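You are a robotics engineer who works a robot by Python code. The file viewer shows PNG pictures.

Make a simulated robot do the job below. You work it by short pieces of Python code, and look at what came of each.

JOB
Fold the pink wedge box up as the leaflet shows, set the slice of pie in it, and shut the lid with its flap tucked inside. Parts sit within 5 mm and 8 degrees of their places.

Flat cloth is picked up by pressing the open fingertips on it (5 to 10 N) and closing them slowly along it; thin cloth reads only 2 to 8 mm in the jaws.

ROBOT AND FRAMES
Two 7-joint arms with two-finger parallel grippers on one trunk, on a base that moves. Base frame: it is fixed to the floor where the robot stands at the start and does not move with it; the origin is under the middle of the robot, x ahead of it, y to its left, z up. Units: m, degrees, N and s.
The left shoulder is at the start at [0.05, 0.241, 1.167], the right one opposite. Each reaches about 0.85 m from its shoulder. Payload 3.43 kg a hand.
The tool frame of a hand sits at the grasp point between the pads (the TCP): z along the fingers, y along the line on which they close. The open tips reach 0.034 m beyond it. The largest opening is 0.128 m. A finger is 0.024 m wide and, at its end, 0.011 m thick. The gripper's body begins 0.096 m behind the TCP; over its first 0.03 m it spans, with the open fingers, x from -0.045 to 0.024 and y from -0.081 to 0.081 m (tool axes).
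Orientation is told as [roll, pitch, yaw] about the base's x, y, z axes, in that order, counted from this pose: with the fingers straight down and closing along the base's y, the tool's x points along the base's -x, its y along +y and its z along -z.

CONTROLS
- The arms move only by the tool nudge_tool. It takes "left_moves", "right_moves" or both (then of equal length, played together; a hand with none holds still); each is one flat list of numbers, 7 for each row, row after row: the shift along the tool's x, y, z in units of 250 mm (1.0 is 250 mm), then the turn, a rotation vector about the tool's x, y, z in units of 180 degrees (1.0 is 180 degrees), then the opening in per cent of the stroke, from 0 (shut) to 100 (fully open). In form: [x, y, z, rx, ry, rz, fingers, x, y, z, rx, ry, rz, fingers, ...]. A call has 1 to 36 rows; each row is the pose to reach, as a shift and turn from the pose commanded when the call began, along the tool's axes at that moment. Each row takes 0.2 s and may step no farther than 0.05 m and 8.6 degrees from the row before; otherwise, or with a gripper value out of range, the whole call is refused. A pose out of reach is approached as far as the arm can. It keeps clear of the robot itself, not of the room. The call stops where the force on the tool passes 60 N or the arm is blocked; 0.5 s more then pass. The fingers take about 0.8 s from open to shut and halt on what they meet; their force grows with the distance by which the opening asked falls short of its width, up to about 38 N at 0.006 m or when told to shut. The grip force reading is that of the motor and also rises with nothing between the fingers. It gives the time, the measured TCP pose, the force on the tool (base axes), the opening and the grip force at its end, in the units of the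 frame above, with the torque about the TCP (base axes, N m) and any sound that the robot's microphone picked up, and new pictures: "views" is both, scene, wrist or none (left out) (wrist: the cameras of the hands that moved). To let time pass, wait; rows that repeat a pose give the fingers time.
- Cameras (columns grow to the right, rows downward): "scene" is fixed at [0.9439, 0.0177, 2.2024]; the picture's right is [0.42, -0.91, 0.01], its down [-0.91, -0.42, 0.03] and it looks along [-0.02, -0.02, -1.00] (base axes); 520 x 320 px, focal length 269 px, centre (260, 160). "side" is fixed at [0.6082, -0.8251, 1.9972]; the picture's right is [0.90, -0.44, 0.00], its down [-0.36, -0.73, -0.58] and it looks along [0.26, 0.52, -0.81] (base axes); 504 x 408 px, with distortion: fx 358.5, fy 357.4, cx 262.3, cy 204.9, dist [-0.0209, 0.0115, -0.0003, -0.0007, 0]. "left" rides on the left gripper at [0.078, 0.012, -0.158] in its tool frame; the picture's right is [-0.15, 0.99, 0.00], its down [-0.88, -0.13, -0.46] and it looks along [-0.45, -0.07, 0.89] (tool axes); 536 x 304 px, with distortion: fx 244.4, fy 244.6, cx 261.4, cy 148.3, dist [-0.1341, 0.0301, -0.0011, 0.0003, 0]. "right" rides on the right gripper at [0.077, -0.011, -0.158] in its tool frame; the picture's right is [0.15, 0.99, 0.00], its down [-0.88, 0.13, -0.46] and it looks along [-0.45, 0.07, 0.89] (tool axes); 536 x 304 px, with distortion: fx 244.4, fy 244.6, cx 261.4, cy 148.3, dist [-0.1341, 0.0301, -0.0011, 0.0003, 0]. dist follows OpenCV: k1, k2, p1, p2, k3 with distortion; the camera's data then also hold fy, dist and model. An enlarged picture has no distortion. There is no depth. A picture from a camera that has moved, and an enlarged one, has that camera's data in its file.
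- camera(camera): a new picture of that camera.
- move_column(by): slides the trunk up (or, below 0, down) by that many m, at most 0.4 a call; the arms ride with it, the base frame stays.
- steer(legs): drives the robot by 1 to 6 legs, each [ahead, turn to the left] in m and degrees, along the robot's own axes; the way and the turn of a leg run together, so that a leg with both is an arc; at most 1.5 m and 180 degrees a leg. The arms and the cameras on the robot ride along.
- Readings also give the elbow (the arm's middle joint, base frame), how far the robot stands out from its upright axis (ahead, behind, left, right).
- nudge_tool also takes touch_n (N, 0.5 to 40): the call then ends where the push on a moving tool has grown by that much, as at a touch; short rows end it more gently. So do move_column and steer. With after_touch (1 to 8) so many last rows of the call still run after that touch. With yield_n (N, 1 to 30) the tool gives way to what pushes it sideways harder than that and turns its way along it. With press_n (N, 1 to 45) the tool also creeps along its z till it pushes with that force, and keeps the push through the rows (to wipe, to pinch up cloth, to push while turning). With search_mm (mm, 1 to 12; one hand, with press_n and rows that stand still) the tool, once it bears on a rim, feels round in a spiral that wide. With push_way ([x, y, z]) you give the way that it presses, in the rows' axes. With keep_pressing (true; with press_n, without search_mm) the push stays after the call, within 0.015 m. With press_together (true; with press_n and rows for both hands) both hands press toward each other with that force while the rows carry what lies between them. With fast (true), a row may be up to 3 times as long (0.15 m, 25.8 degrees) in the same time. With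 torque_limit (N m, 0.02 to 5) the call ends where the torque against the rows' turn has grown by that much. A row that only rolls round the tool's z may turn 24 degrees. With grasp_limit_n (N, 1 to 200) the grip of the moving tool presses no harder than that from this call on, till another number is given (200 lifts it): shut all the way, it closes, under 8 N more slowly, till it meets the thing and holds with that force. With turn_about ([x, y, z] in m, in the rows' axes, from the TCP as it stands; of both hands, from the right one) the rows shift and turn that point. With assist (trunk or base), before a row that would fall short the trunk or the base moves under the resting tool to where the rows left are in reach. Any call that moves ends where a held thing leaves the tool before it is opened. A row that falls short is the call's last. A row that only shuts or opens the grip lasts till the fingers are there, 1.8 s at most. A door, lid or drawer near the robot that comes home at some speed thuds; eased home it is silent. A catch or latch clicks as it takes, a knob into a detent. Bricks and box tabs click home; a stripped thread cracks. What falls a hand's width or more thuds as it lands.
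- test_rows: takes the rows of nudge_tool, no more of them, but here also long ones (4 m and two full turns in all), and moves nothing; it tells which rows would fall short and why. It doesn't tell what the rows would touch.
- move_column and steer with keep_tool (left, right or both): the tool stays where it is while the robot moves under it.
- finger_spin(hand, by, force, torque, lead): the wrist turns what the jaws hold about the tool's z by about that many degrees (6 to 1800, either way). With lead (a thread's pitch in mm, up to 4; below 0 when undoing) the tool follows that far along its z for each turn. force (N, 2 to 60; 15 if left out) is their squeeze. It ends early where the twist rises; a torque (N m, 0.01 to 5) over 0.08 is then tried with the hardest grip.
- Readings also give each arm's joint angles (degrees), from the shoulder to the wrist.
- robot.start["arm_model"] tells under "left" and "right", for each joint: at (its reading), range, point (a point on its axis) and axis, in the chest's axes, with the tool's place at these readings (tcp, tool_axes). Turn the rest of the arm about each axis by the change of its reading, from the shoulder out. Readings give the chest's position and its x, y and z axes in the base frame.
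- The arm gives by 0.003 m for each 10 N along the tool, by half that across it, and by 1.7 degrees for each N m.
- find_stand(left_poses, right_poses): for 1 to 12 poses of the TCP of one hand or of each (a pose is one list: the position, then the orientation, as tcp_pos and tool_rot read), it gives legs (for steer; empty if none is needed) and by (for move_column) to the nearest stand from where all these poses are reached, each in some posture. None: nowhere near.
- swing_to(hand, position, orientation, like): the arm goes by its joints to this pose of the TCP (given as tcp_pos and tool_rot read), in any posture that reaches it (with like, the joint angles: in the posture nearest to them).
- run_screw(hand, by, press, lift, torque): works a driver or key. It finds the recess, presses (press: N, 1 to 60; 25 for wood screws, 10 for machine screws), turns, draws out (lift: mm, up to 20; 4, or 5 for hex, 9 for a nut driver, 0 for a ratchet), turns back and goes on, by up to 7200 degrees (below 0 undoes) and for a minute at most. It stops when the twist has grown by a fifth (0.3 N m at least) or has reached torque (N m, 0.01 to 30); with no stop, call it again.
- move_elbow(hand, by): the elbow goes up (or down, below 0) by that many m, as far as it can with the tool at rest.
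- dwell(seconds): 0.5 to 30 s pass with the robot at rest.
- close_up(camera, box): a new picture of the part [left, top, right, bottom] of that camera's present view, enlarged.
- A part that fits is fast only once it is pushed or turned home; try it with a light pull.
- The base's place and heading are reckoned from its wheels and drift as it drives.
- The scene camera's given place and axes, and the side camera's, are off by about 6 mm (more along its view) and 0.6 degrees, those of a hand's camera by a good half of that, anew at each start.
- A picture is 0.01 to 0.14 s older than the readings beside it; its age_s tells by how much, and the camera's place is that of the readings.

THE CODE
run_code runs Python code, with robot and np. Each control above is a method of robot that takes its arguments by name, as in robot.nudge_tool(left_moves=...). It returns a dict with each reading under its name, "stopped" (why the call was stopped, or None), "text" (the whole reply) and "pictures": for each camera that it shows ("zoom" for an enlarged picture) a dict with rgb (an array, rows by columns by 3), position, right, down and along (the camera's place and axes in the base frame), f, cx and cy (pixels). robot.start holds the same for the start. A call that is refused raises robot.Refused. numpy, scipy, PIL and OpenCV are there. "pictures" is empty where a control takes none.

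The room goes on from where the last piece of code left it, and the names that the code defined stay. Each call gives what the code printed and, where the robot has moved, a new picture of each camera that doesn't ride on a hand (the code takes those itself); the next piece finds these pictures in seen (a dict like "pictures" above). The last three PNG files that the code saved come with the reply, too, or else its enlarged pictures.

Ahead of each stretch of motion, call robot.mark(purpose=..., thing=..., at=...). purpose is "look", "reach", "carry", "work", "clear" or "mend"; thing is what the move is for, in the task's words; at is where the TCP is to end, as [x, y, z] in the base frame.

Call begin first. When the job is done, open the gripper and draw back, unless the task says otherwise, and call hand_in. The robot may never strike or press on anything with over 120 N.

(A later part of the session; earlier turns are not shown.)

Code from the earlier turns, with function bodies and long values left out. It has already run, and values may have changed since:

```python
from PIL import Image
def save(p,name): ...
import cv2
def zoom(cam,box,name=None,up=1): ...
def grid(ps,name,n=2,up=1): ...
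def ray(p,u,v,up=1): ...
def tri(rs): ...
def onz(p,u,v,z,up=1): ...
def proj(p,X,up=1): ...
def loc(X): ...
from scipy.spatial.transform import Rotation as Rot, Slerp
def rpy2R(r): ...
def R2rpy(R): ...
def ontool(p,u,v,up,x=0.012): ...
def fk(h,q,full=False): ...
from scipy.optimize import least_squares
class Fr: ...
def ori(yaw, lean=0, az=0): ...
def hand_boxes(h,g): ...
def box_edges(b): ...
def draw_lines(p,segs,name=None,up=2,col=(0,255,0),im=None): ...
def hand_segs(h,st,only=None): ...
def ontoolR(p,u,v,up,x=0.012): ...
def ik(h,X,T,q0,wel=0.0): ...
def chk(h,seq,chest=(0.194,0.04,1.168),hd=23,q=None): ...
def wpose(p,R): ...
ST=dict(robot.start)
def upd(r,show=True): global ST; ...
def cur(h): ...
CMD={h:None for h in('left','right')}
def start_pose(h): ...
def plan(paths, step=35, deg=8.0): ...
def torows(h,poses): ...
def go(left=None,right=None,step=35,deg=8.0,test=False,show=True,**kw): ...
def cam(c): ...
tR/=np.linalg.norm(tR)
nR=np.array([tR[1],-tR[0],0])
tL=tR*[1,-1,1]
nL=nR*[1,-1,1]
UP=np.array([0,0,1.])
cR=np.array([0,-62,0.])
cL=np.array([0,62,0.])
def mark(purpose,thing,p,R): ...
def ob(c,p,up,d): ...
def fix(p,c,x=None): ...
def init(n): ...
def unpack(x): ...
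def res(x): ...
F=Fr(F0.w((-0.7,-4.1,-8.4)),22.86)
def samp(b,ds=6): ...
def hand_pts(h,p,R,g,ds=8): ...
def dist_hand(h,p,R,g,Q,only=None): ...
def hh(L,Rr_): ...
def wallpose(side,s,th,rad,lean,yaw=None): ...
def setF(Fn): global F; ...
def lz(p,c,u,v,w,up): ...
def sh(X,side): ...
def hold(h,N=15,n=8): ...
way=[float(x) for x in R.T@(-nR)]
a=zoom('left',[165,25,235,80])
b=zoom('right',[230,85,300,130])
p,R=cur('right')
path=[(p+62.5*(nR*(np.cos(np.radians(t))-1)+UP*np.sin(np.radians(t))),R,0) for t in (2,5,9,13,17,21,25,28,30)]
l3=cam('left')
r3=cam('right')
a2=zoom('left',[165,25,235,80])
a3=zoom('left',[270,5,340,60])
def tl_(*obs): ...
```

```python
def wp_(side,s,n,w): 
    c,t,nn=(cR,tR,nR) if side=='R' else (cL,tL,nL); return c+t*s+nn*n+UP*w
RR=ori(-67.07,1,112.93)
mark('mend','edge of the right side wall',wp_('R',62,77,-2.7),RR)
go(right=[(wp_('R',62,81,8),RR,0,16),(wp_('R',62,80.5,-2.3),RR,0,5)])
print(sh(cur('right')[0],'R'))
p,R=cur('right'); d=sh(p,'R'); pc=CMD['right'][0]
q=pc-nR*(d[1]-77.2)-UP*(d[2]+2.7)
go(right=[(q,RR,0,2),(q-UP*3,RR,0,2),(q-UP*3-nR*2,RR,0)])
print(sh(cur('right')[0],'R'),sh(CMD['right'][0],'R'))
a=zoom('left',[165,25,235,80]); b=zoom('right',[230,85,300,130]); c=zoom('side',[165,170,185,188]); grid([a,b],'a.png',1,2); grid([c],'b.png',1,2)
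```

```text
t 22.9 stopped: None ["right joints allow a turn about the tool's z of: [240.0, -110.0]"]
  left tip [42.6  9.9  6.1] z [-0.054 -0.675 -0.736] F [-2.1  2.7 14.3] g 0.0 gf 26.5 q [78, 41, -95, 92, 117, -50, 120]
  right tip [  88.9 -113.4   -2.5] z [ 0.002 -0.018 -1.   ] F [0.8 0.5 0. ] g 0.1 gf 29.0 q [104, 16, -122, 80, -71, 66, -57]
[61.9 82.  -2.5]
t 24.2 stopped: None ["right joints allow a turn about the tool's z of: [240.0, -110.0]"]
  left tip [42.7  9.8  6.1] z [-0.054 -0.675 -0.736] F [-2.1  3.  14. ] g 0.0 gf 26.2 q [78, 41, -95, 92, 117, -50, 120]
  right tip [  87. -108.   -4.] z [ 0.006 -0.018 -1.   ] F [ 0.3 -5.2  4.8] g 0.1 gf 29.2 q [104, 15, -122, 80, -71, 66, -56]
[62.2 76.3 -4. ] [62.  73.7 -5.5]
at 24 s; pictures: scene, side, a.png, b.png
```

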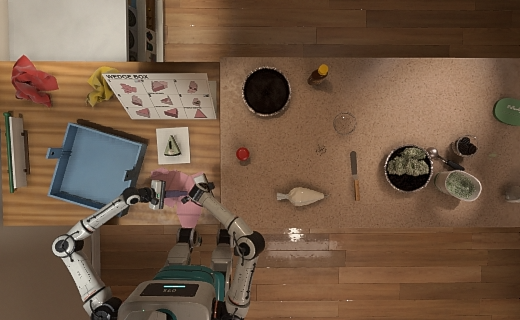

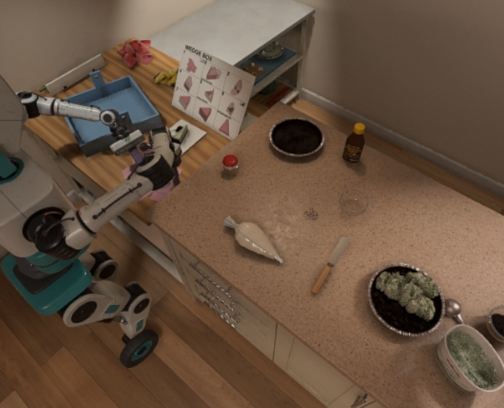

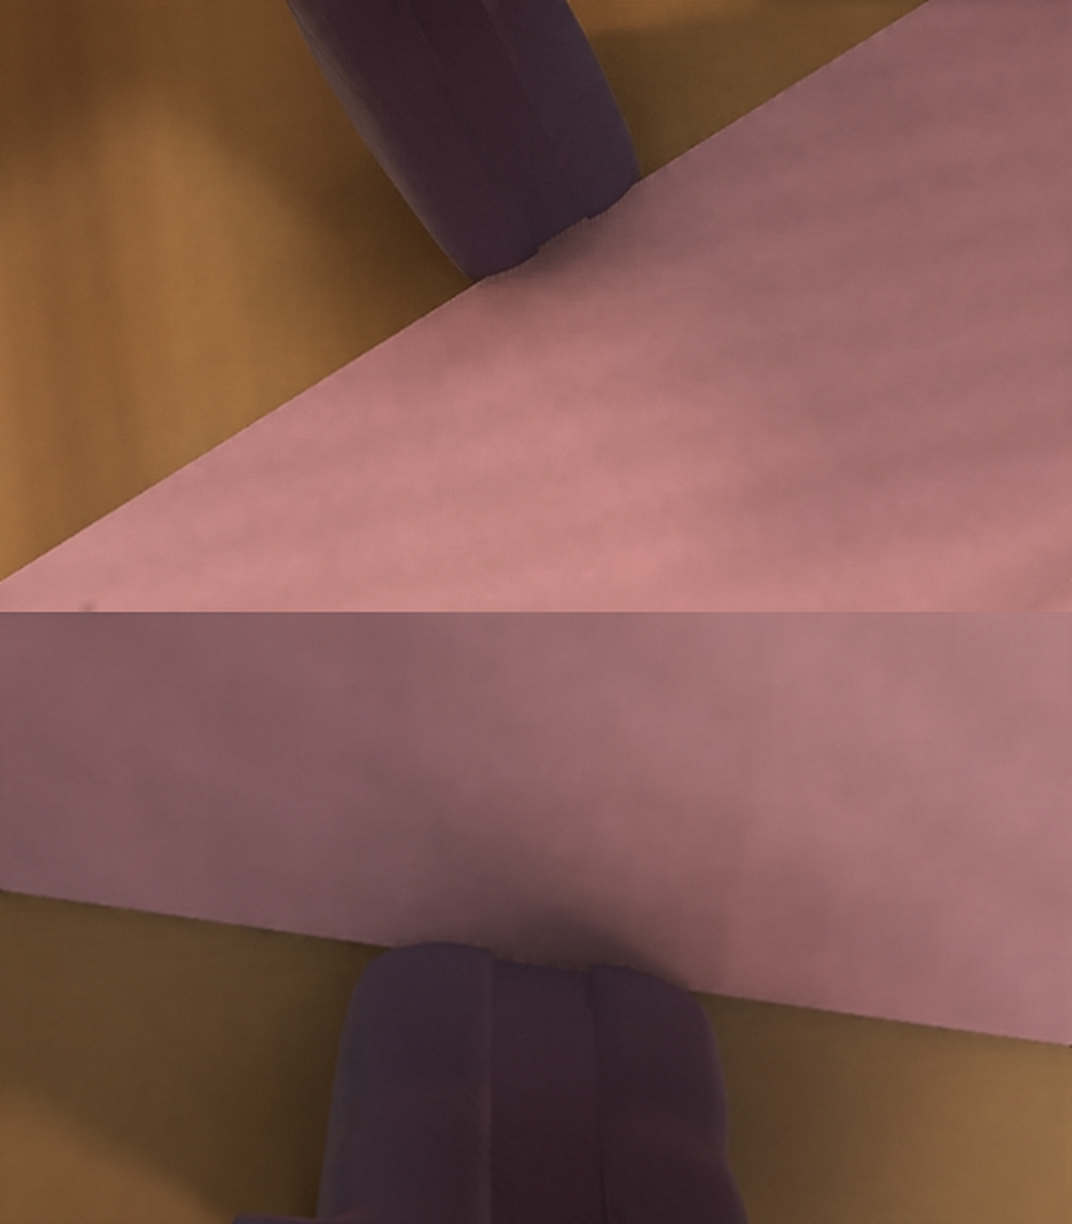

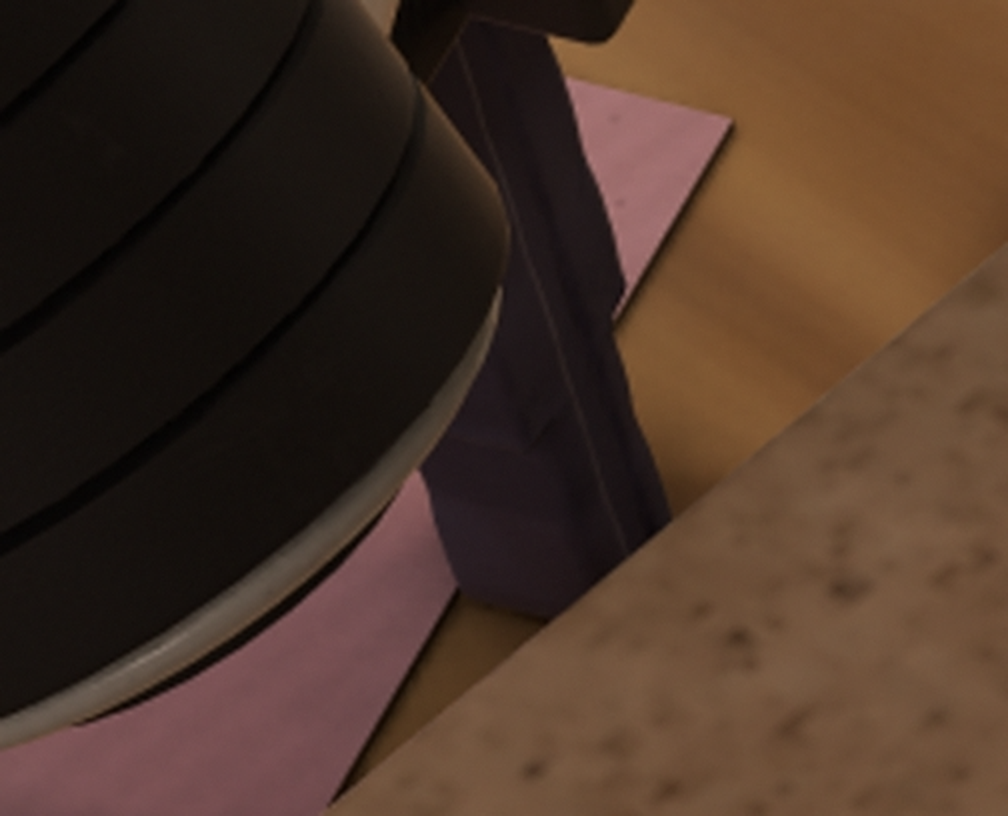

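```python
mark('work','fold the right side wall up',wp_('R',62,72,5),RR)
go(right=[(wp_('R',62,71,-5.5),RR,0),(wp_('R',62,70.7,-4),RR,0),(wp_('R',62,70.2,5),RR,0,3)])
print(sh(cur('right')[0],'R'),sh(CMD['right'][0],'R'))
a=zoom('left',[165,25,235,80]); b=zoom('right',[230,85,300,130]); c=zoom('side',[160,165,190,198]); grid([a,b],'a.png',1,2); grid([c],'b.png',1,2)
```

```text
t 25.7 stopped: None ["right joints allow a turn about the tool's z of: [240.0, -120.0]"]
  left tip [42.8  9.9  6. ] z [-0.053 -0.674 -0.737] F [-1.8  3.7 14.7] g 0.0 gf 26.9 q [78, 41, -95, 92, 117, -50, 120]
  right tip [  86.7 -107.4    4.5] z [ 0.006 -0.033 -0.999] F [ 3.2 -9.3  0. ] g 0.1 gf 29.4 q [105, 15, -122, 80, -71, 67, -55]
[62.1 75.5  4.5] [62.  70.2  5. ]
at 26 s; pictures: scene, side, a.png, b.png
```

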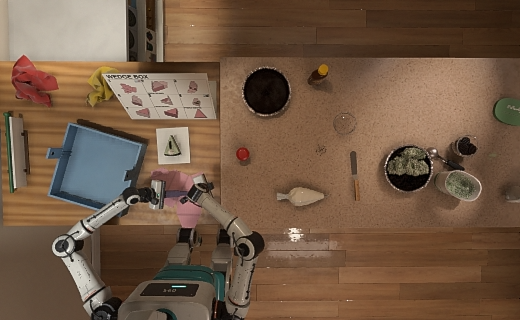

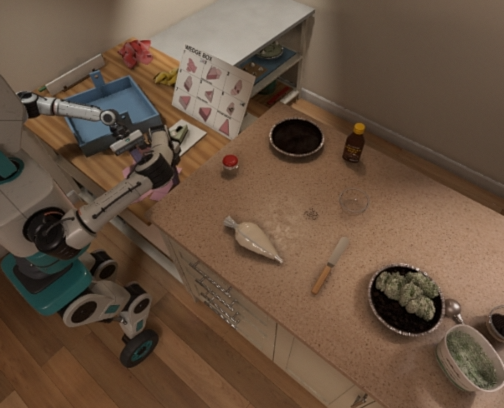

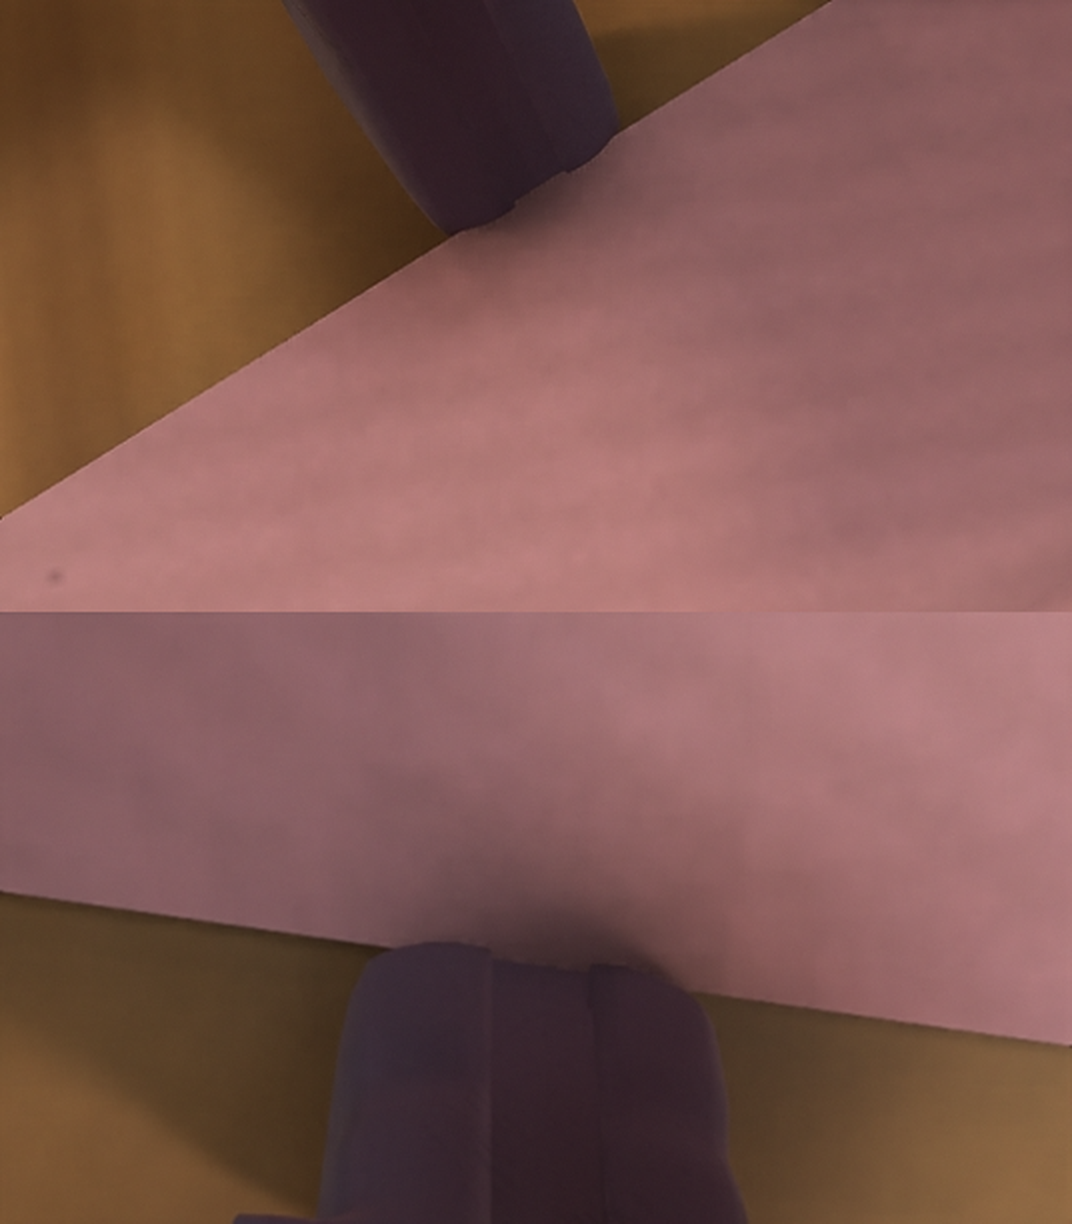

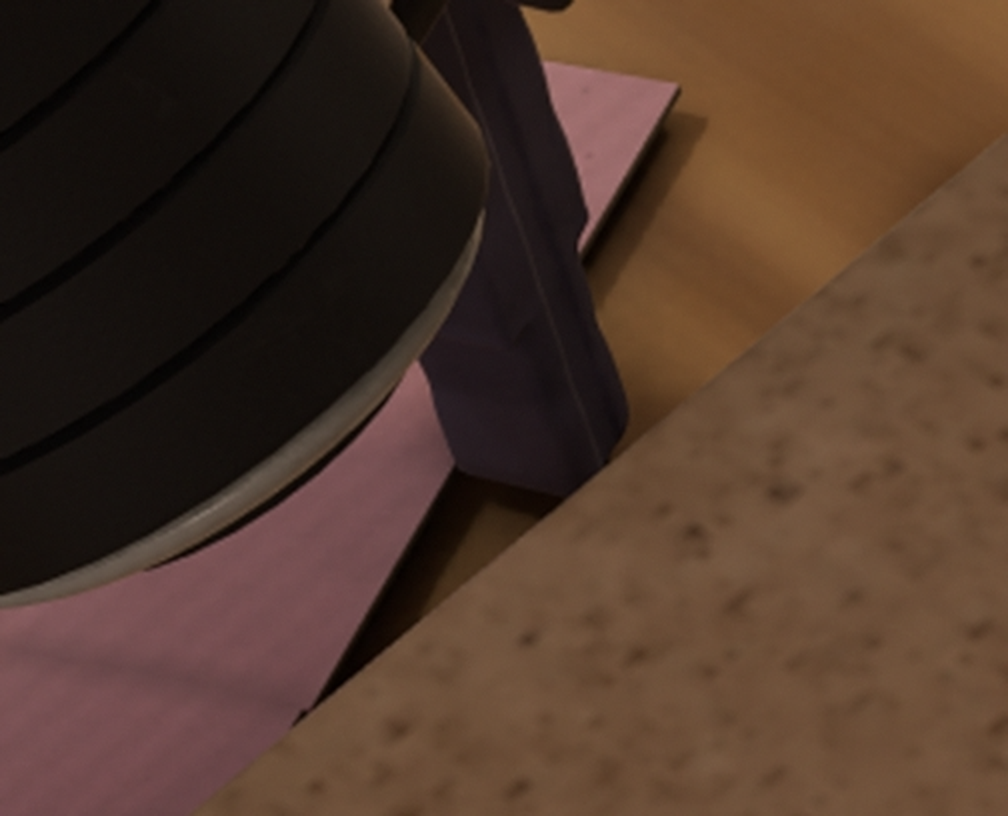

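```python
def ep(side,s,n,w,lean):
    y=-67.07 if side=='R' else 67.07; R=ori(y,lean,y); return (wp_(side,s,n,w)-12*R[:,0],R,0)
path=[ep('R',62,*a) for a in [(57.6,13,0),(56,18,2),(54,23,5),(52,27,9),(49,31,14),(45,35,19),(40,39,24)]]
mark('work','fold the right side wall up',*ep('R',62,-15,46,30)[:2])
go(right=path)
print(sh(cur('right')[0],'R'),sh(CMD['right'][0],'R'),ST['right_moment'])
l3=cam('left'); r3=cam('right'); grid([l3,r3],'a.png',1,2)
```

```text
t 27.4 stopped: None ["right joints allow a turn about the tool's z of: [260.0, -100.0]"]
  left tip [42.8  9.9  6.1] z [-0.052 -0.675 -0.736] F [-2.   2.6 14.3] g 0.0 gf 26.5 q [78, 41, -95, 92, 117, -50, 120]
  right tip [ 79.2 -84.7  33.7] z [-0.166  0.373 -0.913] F [ 0.1 -1.2 -0.4] g 0.1 gf 29.5 q [97, 27, -110, 75, -56, 68, -74]
[64.1 51.8 33.7] [62.  51.  34.1] [-0.01, 0.01, 0.0]
at 27 s; pictures: scene, side, a.png
```

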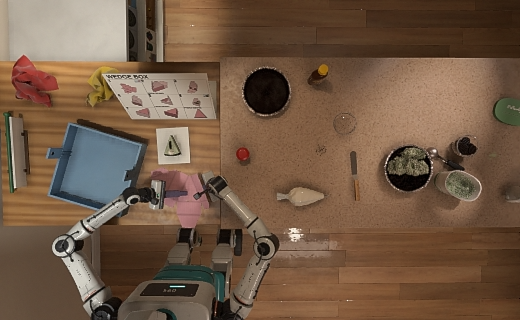

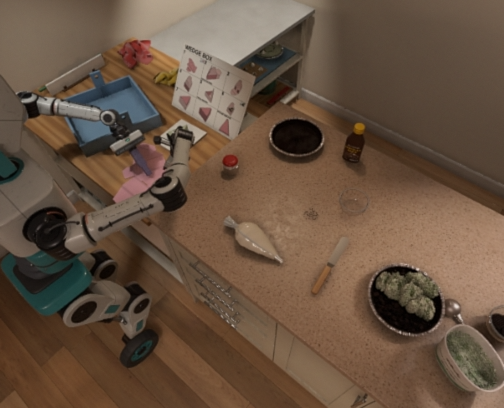

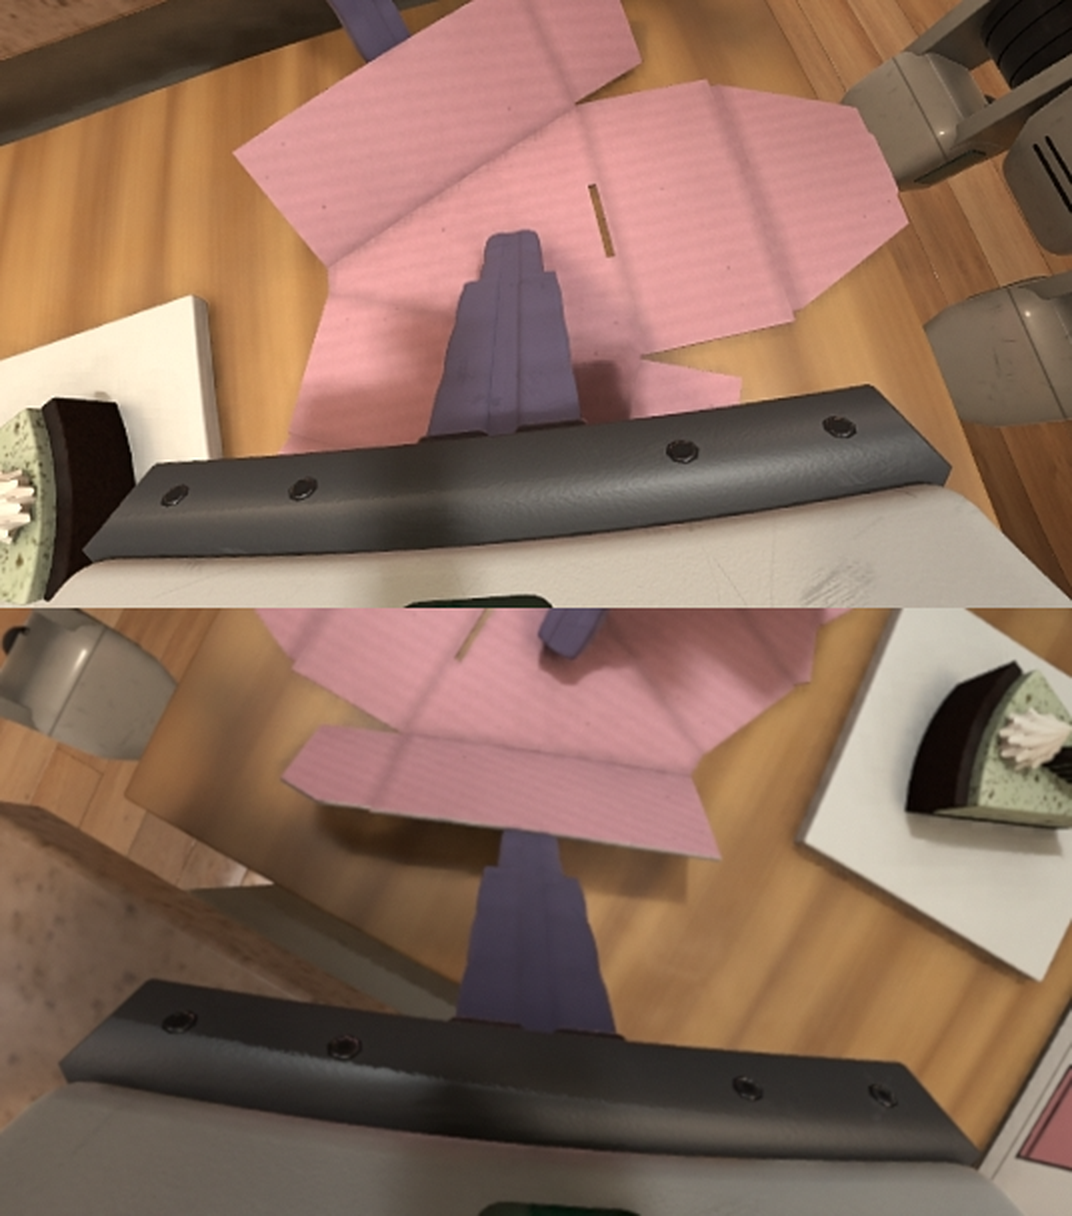

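```python
TH=1.8
PAN={'base':(None,None,[(0,62),(130,7),(130,-7),(0,-62)]),
'R':('base',((130,-7),(0,-62)),[(0,-62),(130,-7),(154.4,-64.7),(24.4,-119.7)]),
'L':('base',((0,62),(130,7)),[(0,62),(130,7),(154.2,64.2),(24.2,119.2)]),
'eR':('R',((24.4,-119.7),(0,-62)),[(0.9,-64),(-36.4,-79.7),(-18.2,-123.6),(4.9,-126.9),(23.9,-118.6)]),
'eL':('L',((0,62),(24.4,119.7)),[(0.9,64),(-36.4,79.7),(-18.2,123.6),(4.9,126.9),(23.9,118.6)]),
'lid':('L',((24.2,119.2),(154.2,64.2)),[(31.5,116.1),(153,64.7),(160.2,72.4),(113,195)]),
'flap':('lid',((113,195),(160.2,72.4)),[(113.8,193),(146.2,192.1),(168.9,134.4),(149.5,100.7)]),
'B':('base',((0,-62),(0,62)),[(0,-61.6),(0,61.6),(-65,61.6),(-65,-61.6)]),
'strip':('B',((-65,-62),(-65,62)),[(-65,-58),(-65,58),(-71,56.5),(-71,-56.5)]),
'in':('strip',((-71,-62),(-71,62)),[(-71,-56.5),(-71,56.5),(-132.2,31),(-132.2,16),(-134.2,16),(-134.2,-16),(-132.2,-16),(-132.2,-31)])}
def panelT(ang,pose=(0,0,0)):
    T={}
    for k,(par,hg,_) in PAN.items():
        if par is None: T[k]=(Rot.from_euler('z',pose[2],degrees=True).as_matrix(),np.array([pose[0],pose[1],0.]))
        else:
            a=np.array([*hg[0],TH/2]);b=np.array([*hg[1],TH/2]); Ri=Rot.from_rotvec((b-a)/np.linalg.norm(b-a)*np.radians(ang.get(k,0))).as_matrix()
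            Rp,tp=T[par]; T[k]=(Rp@Ri,Rp@(a-Ri@a)+tp)
    return T
def bp(T,k,uv,z=TH): return T[k][0]@np.array([uv[0],uv[1],z])+T[k][1]
def box_segs(ang,pose,z=TH):
    T=panelT(ang,pose); s=[]
    for k,(_,_,poly) in PAN.items():
        q=[F.w(bp(T,k,uv,z)) for uv in poly]; s+=[(q[i-1],q[i]) for i in range(len(q))]
    return s
def box_pts(ang,pose,ds=3):
    T=panelT(ang,pose); out={}
    for k,(_,_,poly) in PAN.items():
        poly=np.array(poly,float); g=np.stack(np.meshgrid(np.arange(poly[:,0].min(),poly[:,0].max(),ds),np.arange(poly[:,1].min(),poly[:,1].max(),ds)),-1).reshape(-1,2)
        g=[x for x in g if cv2.pointPolygonTest(poly.astype(np.float32),(float(x[0]),float(x[1])),False)>=0]
        for i in range(len(poly)): g+=list(np.linspace(poly[i-1],poly[i],int(np.linalg.norm(poly[i]-poly[i-1])/1.5)+2))
        g=np.c_[np.array(g),np.full(len(g),TH/2)]; out[k]=g@T[k][0].T+T[k][1]
    return out
def fitbox(obs,ang,pose,free,fpose=True):
    def un(x): return {**ang,**dict(zip(free,x))},(tuple(x[len(free):]) if fpose else pose)
    def f(x):
        T=panelT(*un(x)); return np.concatenate([(proj(fix(p,c),F.w(bp(T,k,uv)),up)-px)/(p['f']*up)*300 for p,c,up,k,uv,px in obs])
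    s=least_squares(f,[ang.get(k,0) for k in free]+(list(pose) if fpose else [])); A,Pp=un(s.x)
    print({k:round(float(v),1) for k,v in A.items()},np.round(Pp,1),'res',np.abs(s.fun).max().round(1)); return A,Pp
def overlay(views,ang,pose,name,up=2):
    ims=[draw_lines(fix(p,c),box_segs(ang,pose),None,up) for p,c in views]; w=max(i.shape[1] for i in ims)
    Image.fromarray(np.vstack([np.pad(i,((0,0),(0,w-i.shape[1]),(0,0))) for i in ims])).save(name)
ANG,POSE=fitbox([(l3,'left',2,'R',(154.4,-64.7),(233,153)),(r3,'right',2,'R',(154.4,-64.7),(720,857-608)),(l3,'left',2,'B',(-65,-61.6),(707,80)),(l3,'left',2,'B',(-65,61.6),(794,321)),(l3,'left',2,'in',(-132.2,31),(907,223)),(l3,'left',2,'base',(130,-7),(329,267)),(r3,'right',2,'B',(-65,-61.6),(293,668-608)),(r3,'right',2,'base',(130,-7),(692,776-608))],{'R':45},(0,0,0),['R'])
path=[ep('R',62,*a) for a in [(31,43,27),(22,46,29),(12,48,30),(2,48,30),(-8,47,30),(-16,44,30)]]
go(right=path)
l4=cam('left'); r4=cam('right')
go(right=[ep('R',62,5,48,30),ep('R',62,24,52,30)])
l5=cam('left'); r5=cam('right'); grid([l4,r4],'a.png',1,2); grid([l5,r5],'b.png',1,2)
```

```text
{'R': 47.2} [ 0.2 -1.  -0.1] res 1.8
t 29.0 stopped: None ["right joints allow a turn about the tool's z of: [270.0, -100.0]"]
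  left tip [42.8  9.9  6.1] z [-0.052 -0.675 -0.736] F [-2.   1.9 14.4] g 0.0 gf 26.7 q [78, 41, -95, 92, 117, -50, 120]
  right tip [ 56.8 -32.6  38.1] z [-0.199  0.462 -0.864] F [-0.6 -0.7  1.3] g 0.1 gf 29.2 q [95, 25, -108, 78, -52, 64, -73]
t 29.7 stopped: None ["right joints allow a turn about the tool's z of: [270.0, -100.0]"]
  left tip [42.9  9.8  6.1] z [-0.052 -0.675 -0.736] F [-2.4  1.9 14.8] g 0.0 gf 26.6 q [78, 41, -95, 92, 117, -50, 120]
  right tip [ 69.7 -70.7  43.1] z [-0.2    0.463 -0.863] F [-0.1 -0.2 -0.2] g 0.1 gf 29.5 q [95, 28, -107, 75, -51, 68, -77]
at 30 s; pictures: scene, side, a.png, b.png
```

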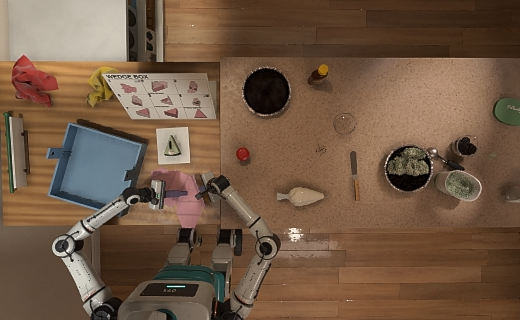

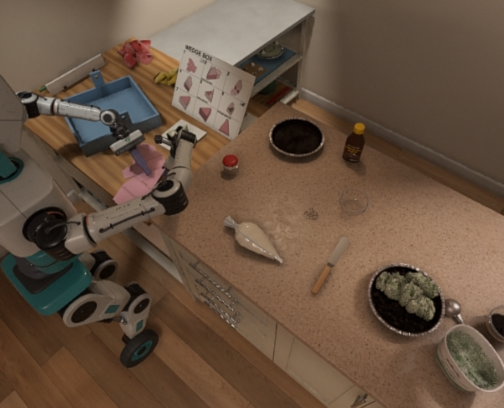

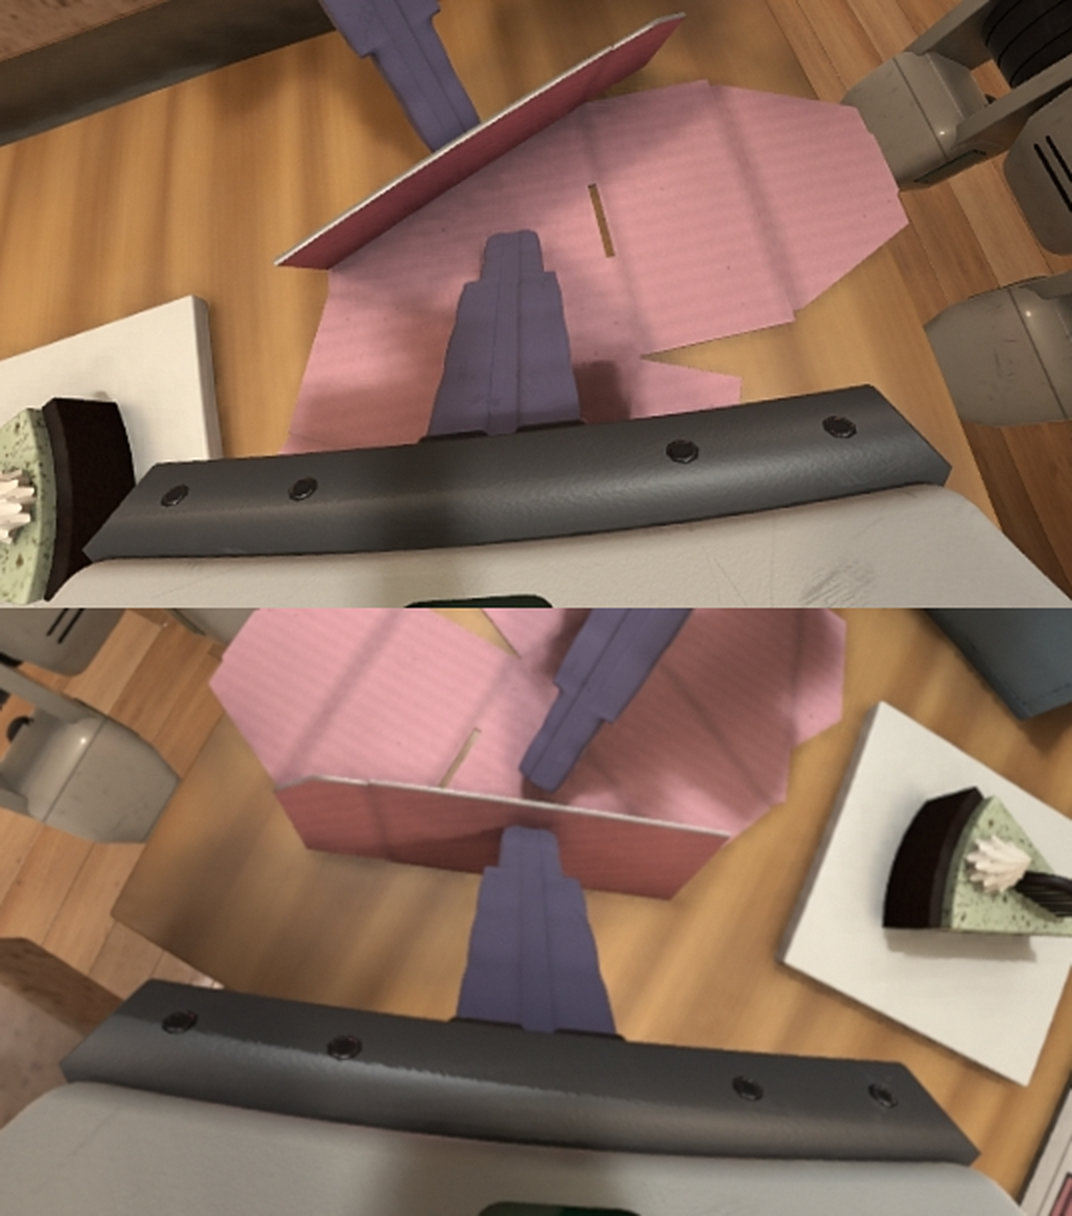

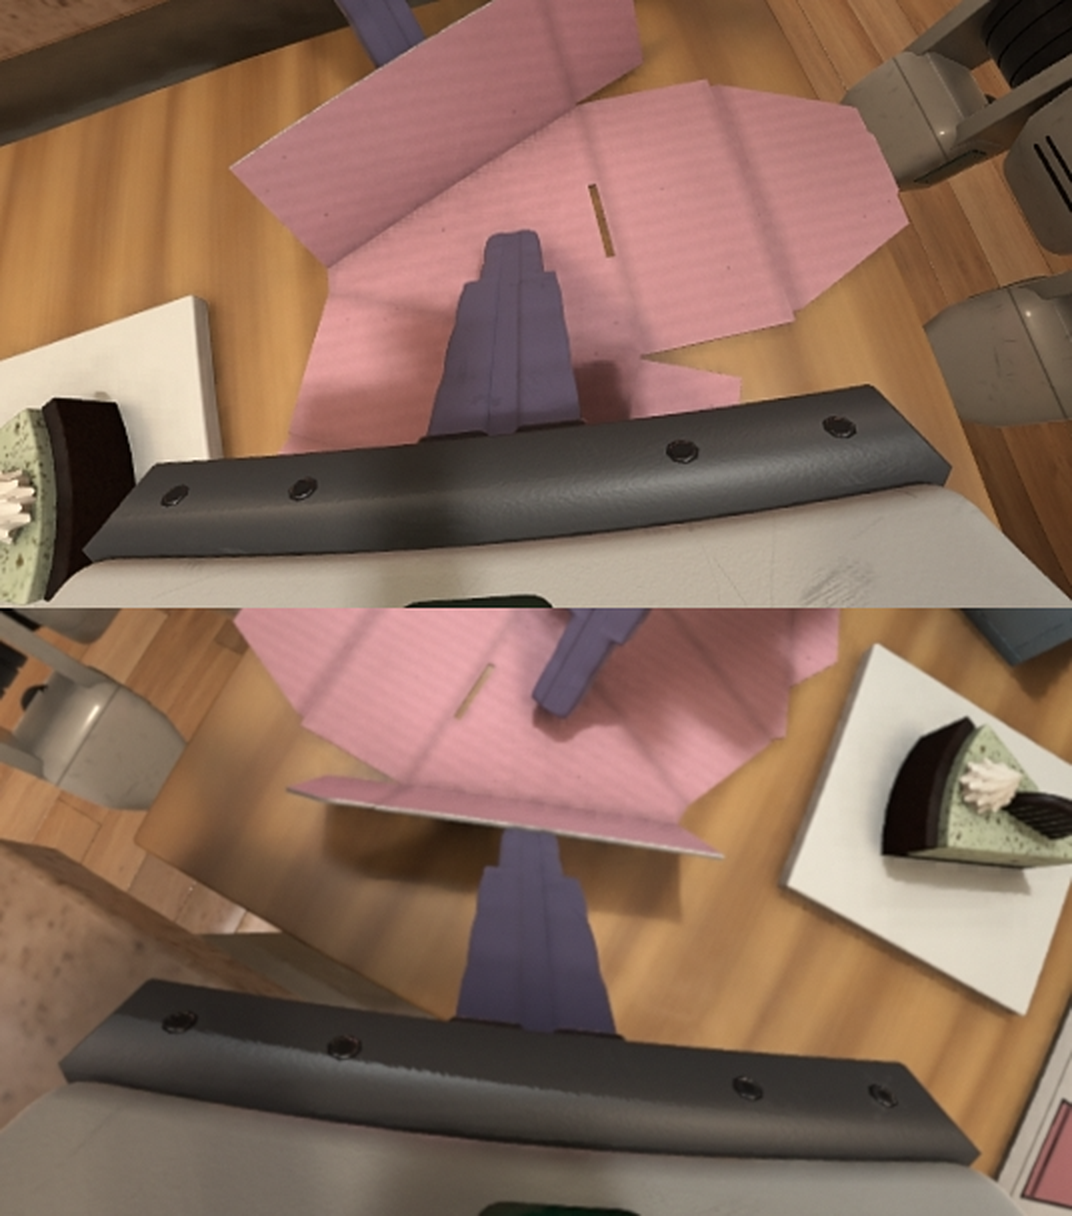

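```python
fitbox([(l4,'left',2,'R',(154.4,-64.7),(276,265)),(r4,'right',2,'R',(154.4,-64.7),(730,834-608))],{'R':100},POSE,['R'],False)
fitbox([(l5,'left',2,'R',(154.4,-64.7),(231,168)),(r5,'right',2,'R',(154.4,-64.7),(724,855-608))],{'R':70},POSE,['R'],False)
print(sh(cur('right')[0]+12*cur('right')[1][:,0],'R'))
a=zoom('right',[235,90,295,130]); b=zoom('scene',[185,178,215,203]); c=zoom('left',[165,5,235,50]); grid([a,c],'a.png',1,1.6); grid([b],'b.png',1,2)
```

```text
{'R': 110.1} [ 0.2 -1.  -0.1] res 1.3
{'R': 65.5} [ 0.2 -1.  -0.1] res 0.6
[60.8 24.7 49.2]
at 30 s; pictures: a.png, b.png
```

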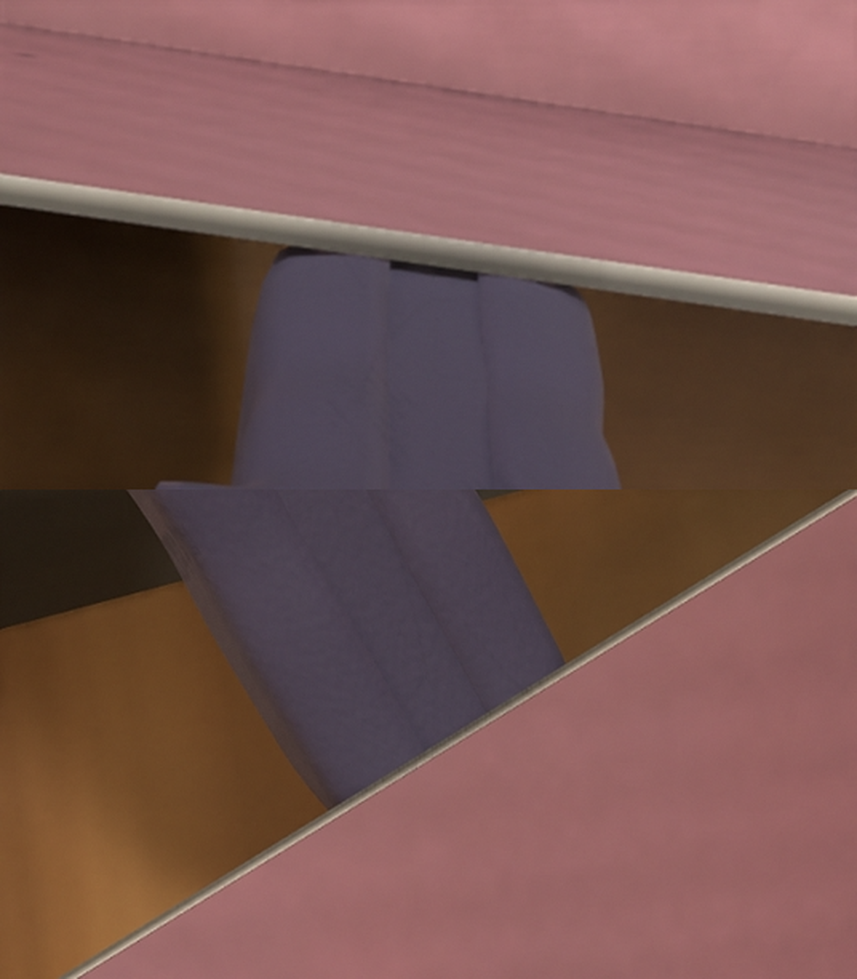

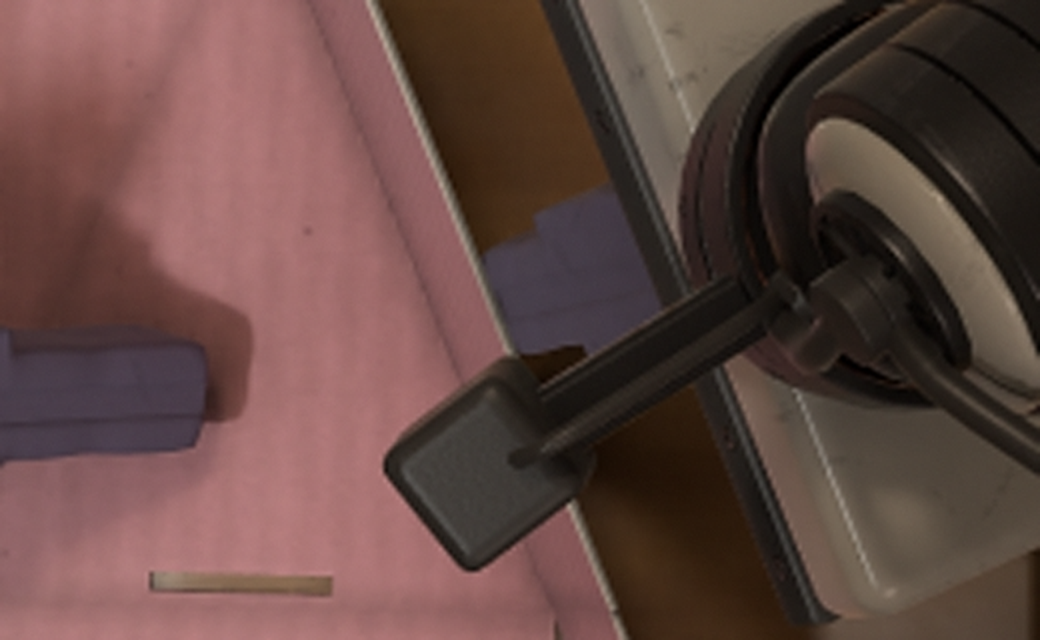

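```python
mark('clear','right side wall',*ep('R',62,44,36,30)[:2])
go(right=[ep('R',62,35,45,30),ep('R',62,46,36,30)])
l5=cam('left'); r5=cam('right'); grid([l5,r5],'b.png',1,2)
print(sh(cur('right')[0]+12*cur('right')[1][:,0],'R'))
```

```text
t 30.5 stopped: None ["right joints allow a turn about the tool's z of: [270.0, -90.0]"]
  left tip [42.9  9.8  6.1] z [-0.052 -0.675 -0.736] F [-1.5  2.8 14.5] g 0.0 gf 26.9 q [78, 41, -95, 92, 117, -50, 120]
  right tip [ 79.8 -91.1  28.7] z [-0.2    0.463 -0.863] F [ 0.7  0.4 -0.3] g 0.1 gf 30.1 q [93, 29, -107, 72, -52, 69, -81]
[62.2 47.5 34.8]
at 31 s; pictures: scene, side, b.png
```

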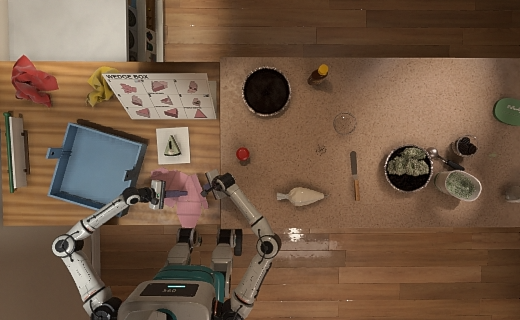

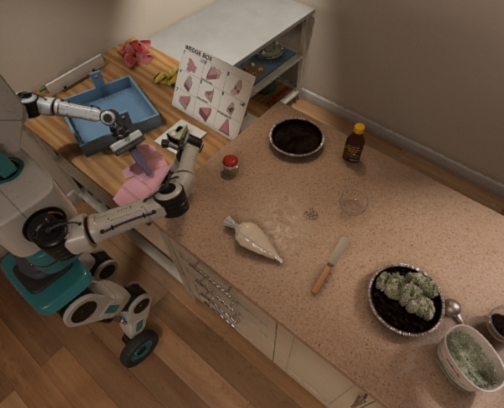

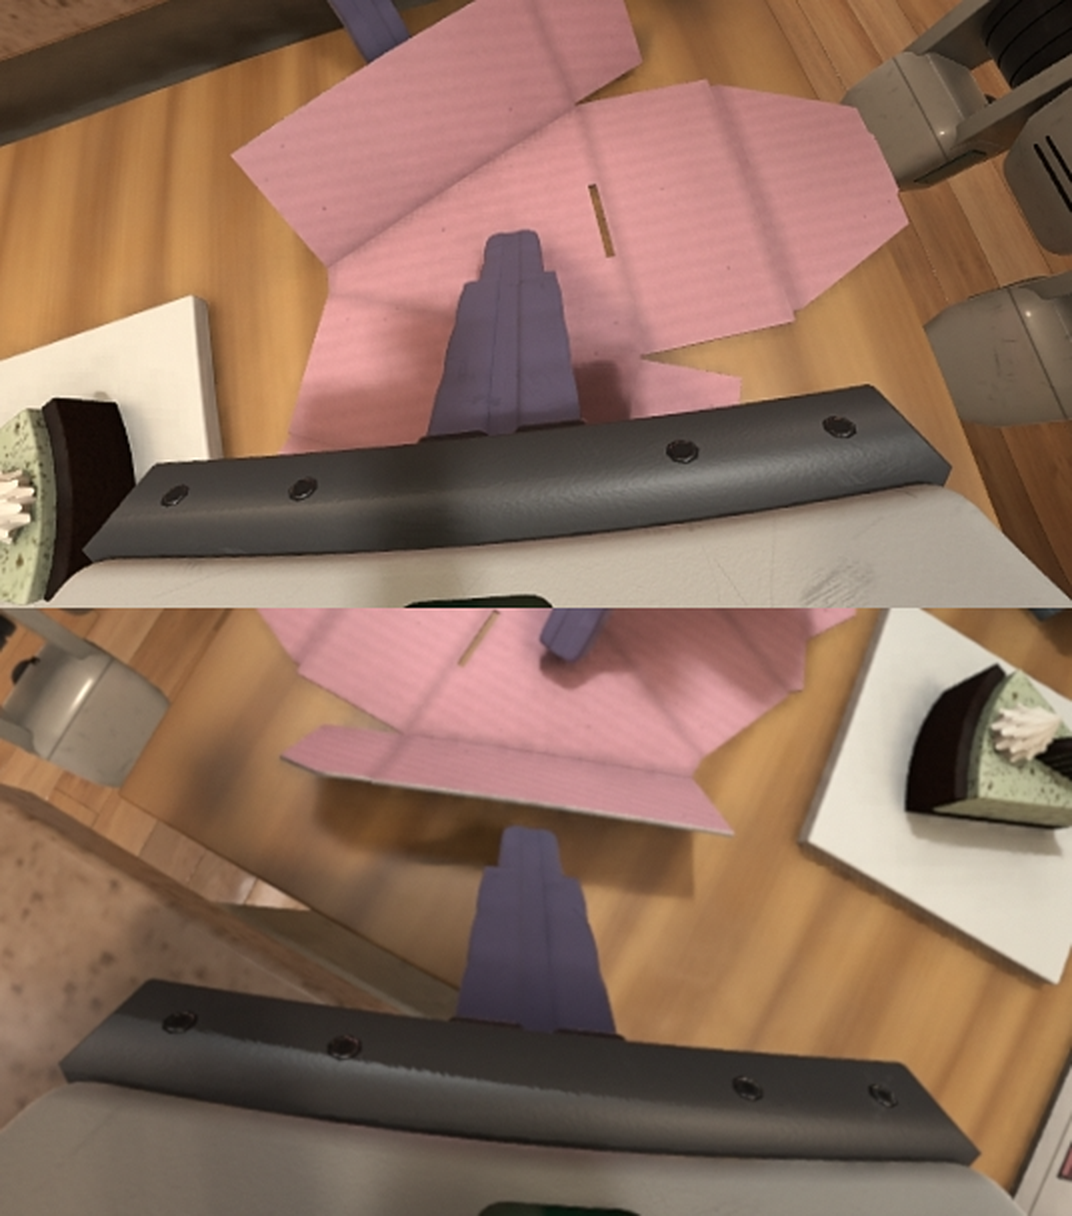

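```python
fitbox([(l5,'left',2,'R',(154.4,-64.7),(232,156)),(r5,'right',2,'R',(154.4,-64.7),(733,832-608))],{'R':70},POSE,['R'],False)
def arc(side,s,th,rad,lean,n0=1.0):
    a=np.radians(th); return ep(side,s,n0+rad*np.cos(a)+1*np.sin(a),rad*np.sin(a)-1*np.cos(a)-1.2,lean)
path=[arc('R',*a) for a in [(50,46,54,30),(42,58,50,30),(40,72,46,30),(40,86,44,30),(40,100,43,30),(40,113,42,29),(40,125,42,27),(40,136,42,25),(40,144,42,24)]]
Lnow=(*cur('left'),0); print(hh(Lnow,path[-1]))
for t in (135,140,144,148): print(t,dist_hand('left',*Lnow,box_pts({'R':t},POSE)['R']))
t=go(right=path,test=True)
if t.startswith('every'):
    mark('work','crease the right side wall',*path[-1][:2])
    go(right=path)
    l4=cam('left'); r4=cam('right'); grid([l4,r4],'a.png',1,2)
```

```text
{'R': 51.6} [ 0.2 -1.  -0.1] res 0.9
(17.7, 'tipp', 'tipp')
135 (14.5, 'tipm')
140 (9.1, 'tipm')
144 (4.9, 'tipm')
148 (0.9, 'tipm')
9 rows: every row is in reach
t 32.7 stopped: None ["right joints allow a turn about the tool's z of: [260.0, -110.0]"]
  left tip [42.9  9.8  6.1] z [-0.052 -0.675 -0.736] F [-3.2  3.3 14.8] g 0.0 gf 27.4 q [78, 41, -95, 92, 117, -50, 120]
  right tip [ 28.5 -27.6  19.6] z [-0.162  0.375 -0.913] F [-0.2 -3.6  2.9] g 0.1 gf 29.6 q [98, 24, -112, 86, -58, 59, -63]
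at 33 s; pictures: scene, side, a.png
```

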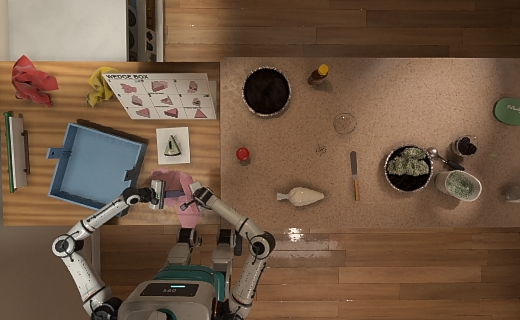

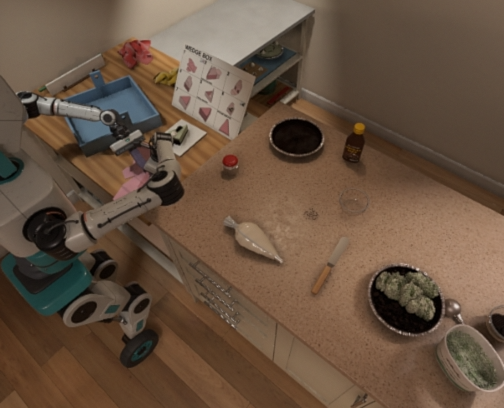

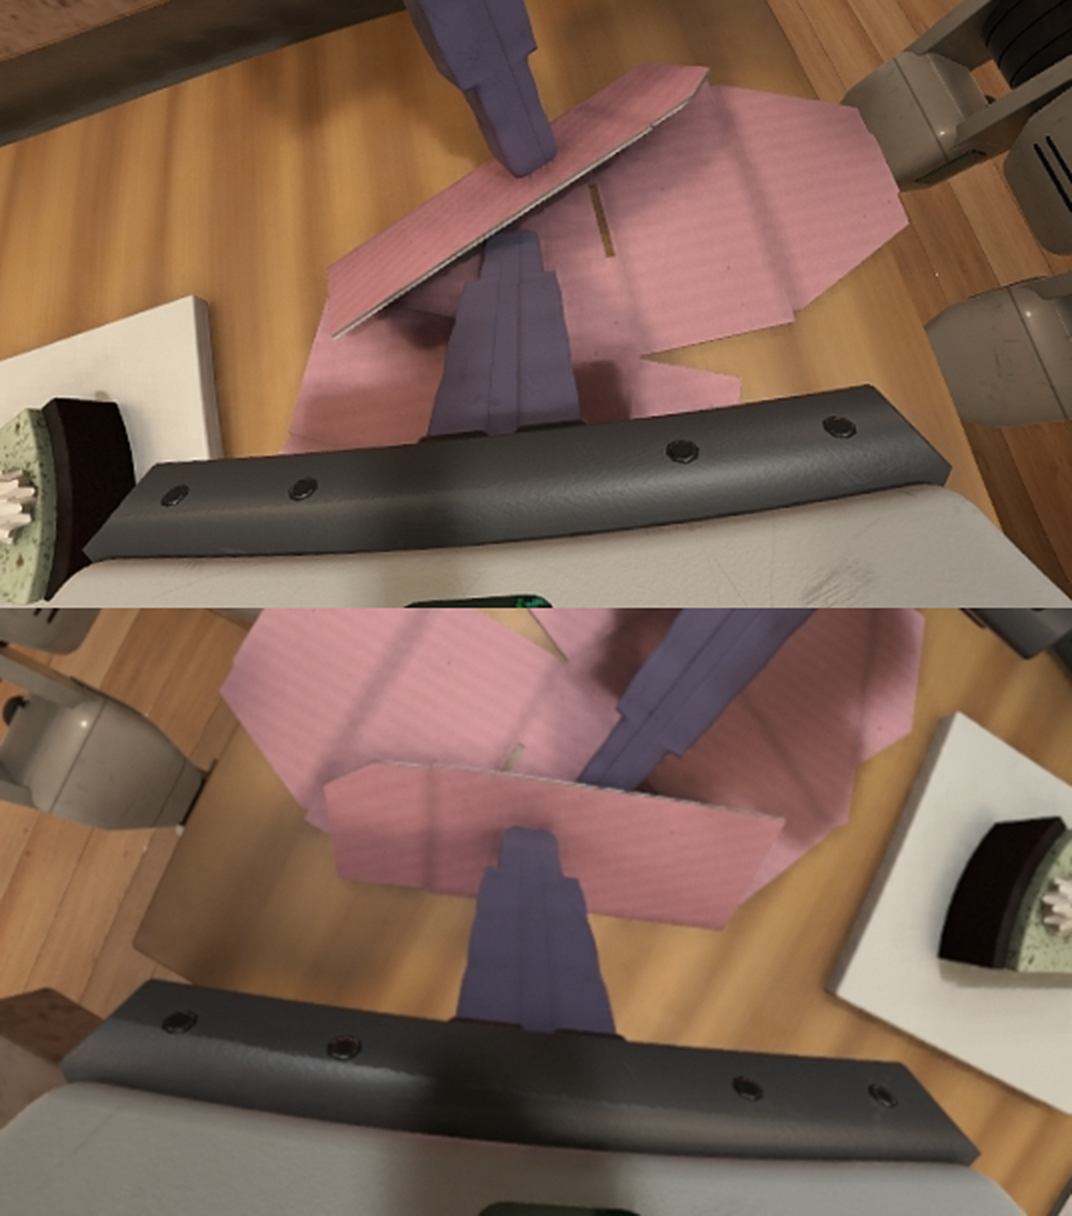

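```python
fitbox([(l4,'left',2,'R',(154.4,-64.7),(335,339)),(r4,'right',2,'R',(154.4,-64.7),(783,817-608))],{'R':130},POSE,['R'],False)
print(sh(cur('right')[0]+12*cur('right')[1][:,0],'R'),ST['right_moment'])
path=[arc('R',*a) for a in [(40,125,45,25),(40,100,50,27),(40,78,55,29),(40,55,60,30)]]
mark('clear','right side wall',*path[-1][:2])
go(right=path)
l5=cam('left'); r5=cam('right'); grid([l5,r5],'b.png',1,2)
```

```text
{'R': 141.0} [ 0.2 -1.  -0.1] res 1.4
[ 39.7 -31.6  24.5] [-0.01, 0.03, 0.01]
t 33.9 stopped: None ["right joints allow a turn about the tool's z of: [270.0, -100.0]"]
  left tip [42.8  9.7  5.7] z [-0.052 -0.675 -0.736] F [-1.5  3.4 14.5] g 0.0 gf 26.6 q [78, 41, -95, 92, 117, -50, 120]
  right tip [ 55.2 -89.5  41.8] z [-0.201  0.459 -0.865] F [ 0.6  0.3 -0.2] g 0.1 gf 29.8 q [96, 33, -108, 80, -52, 67, -77]
at 34 s; pictures: scene, side, b.png
```

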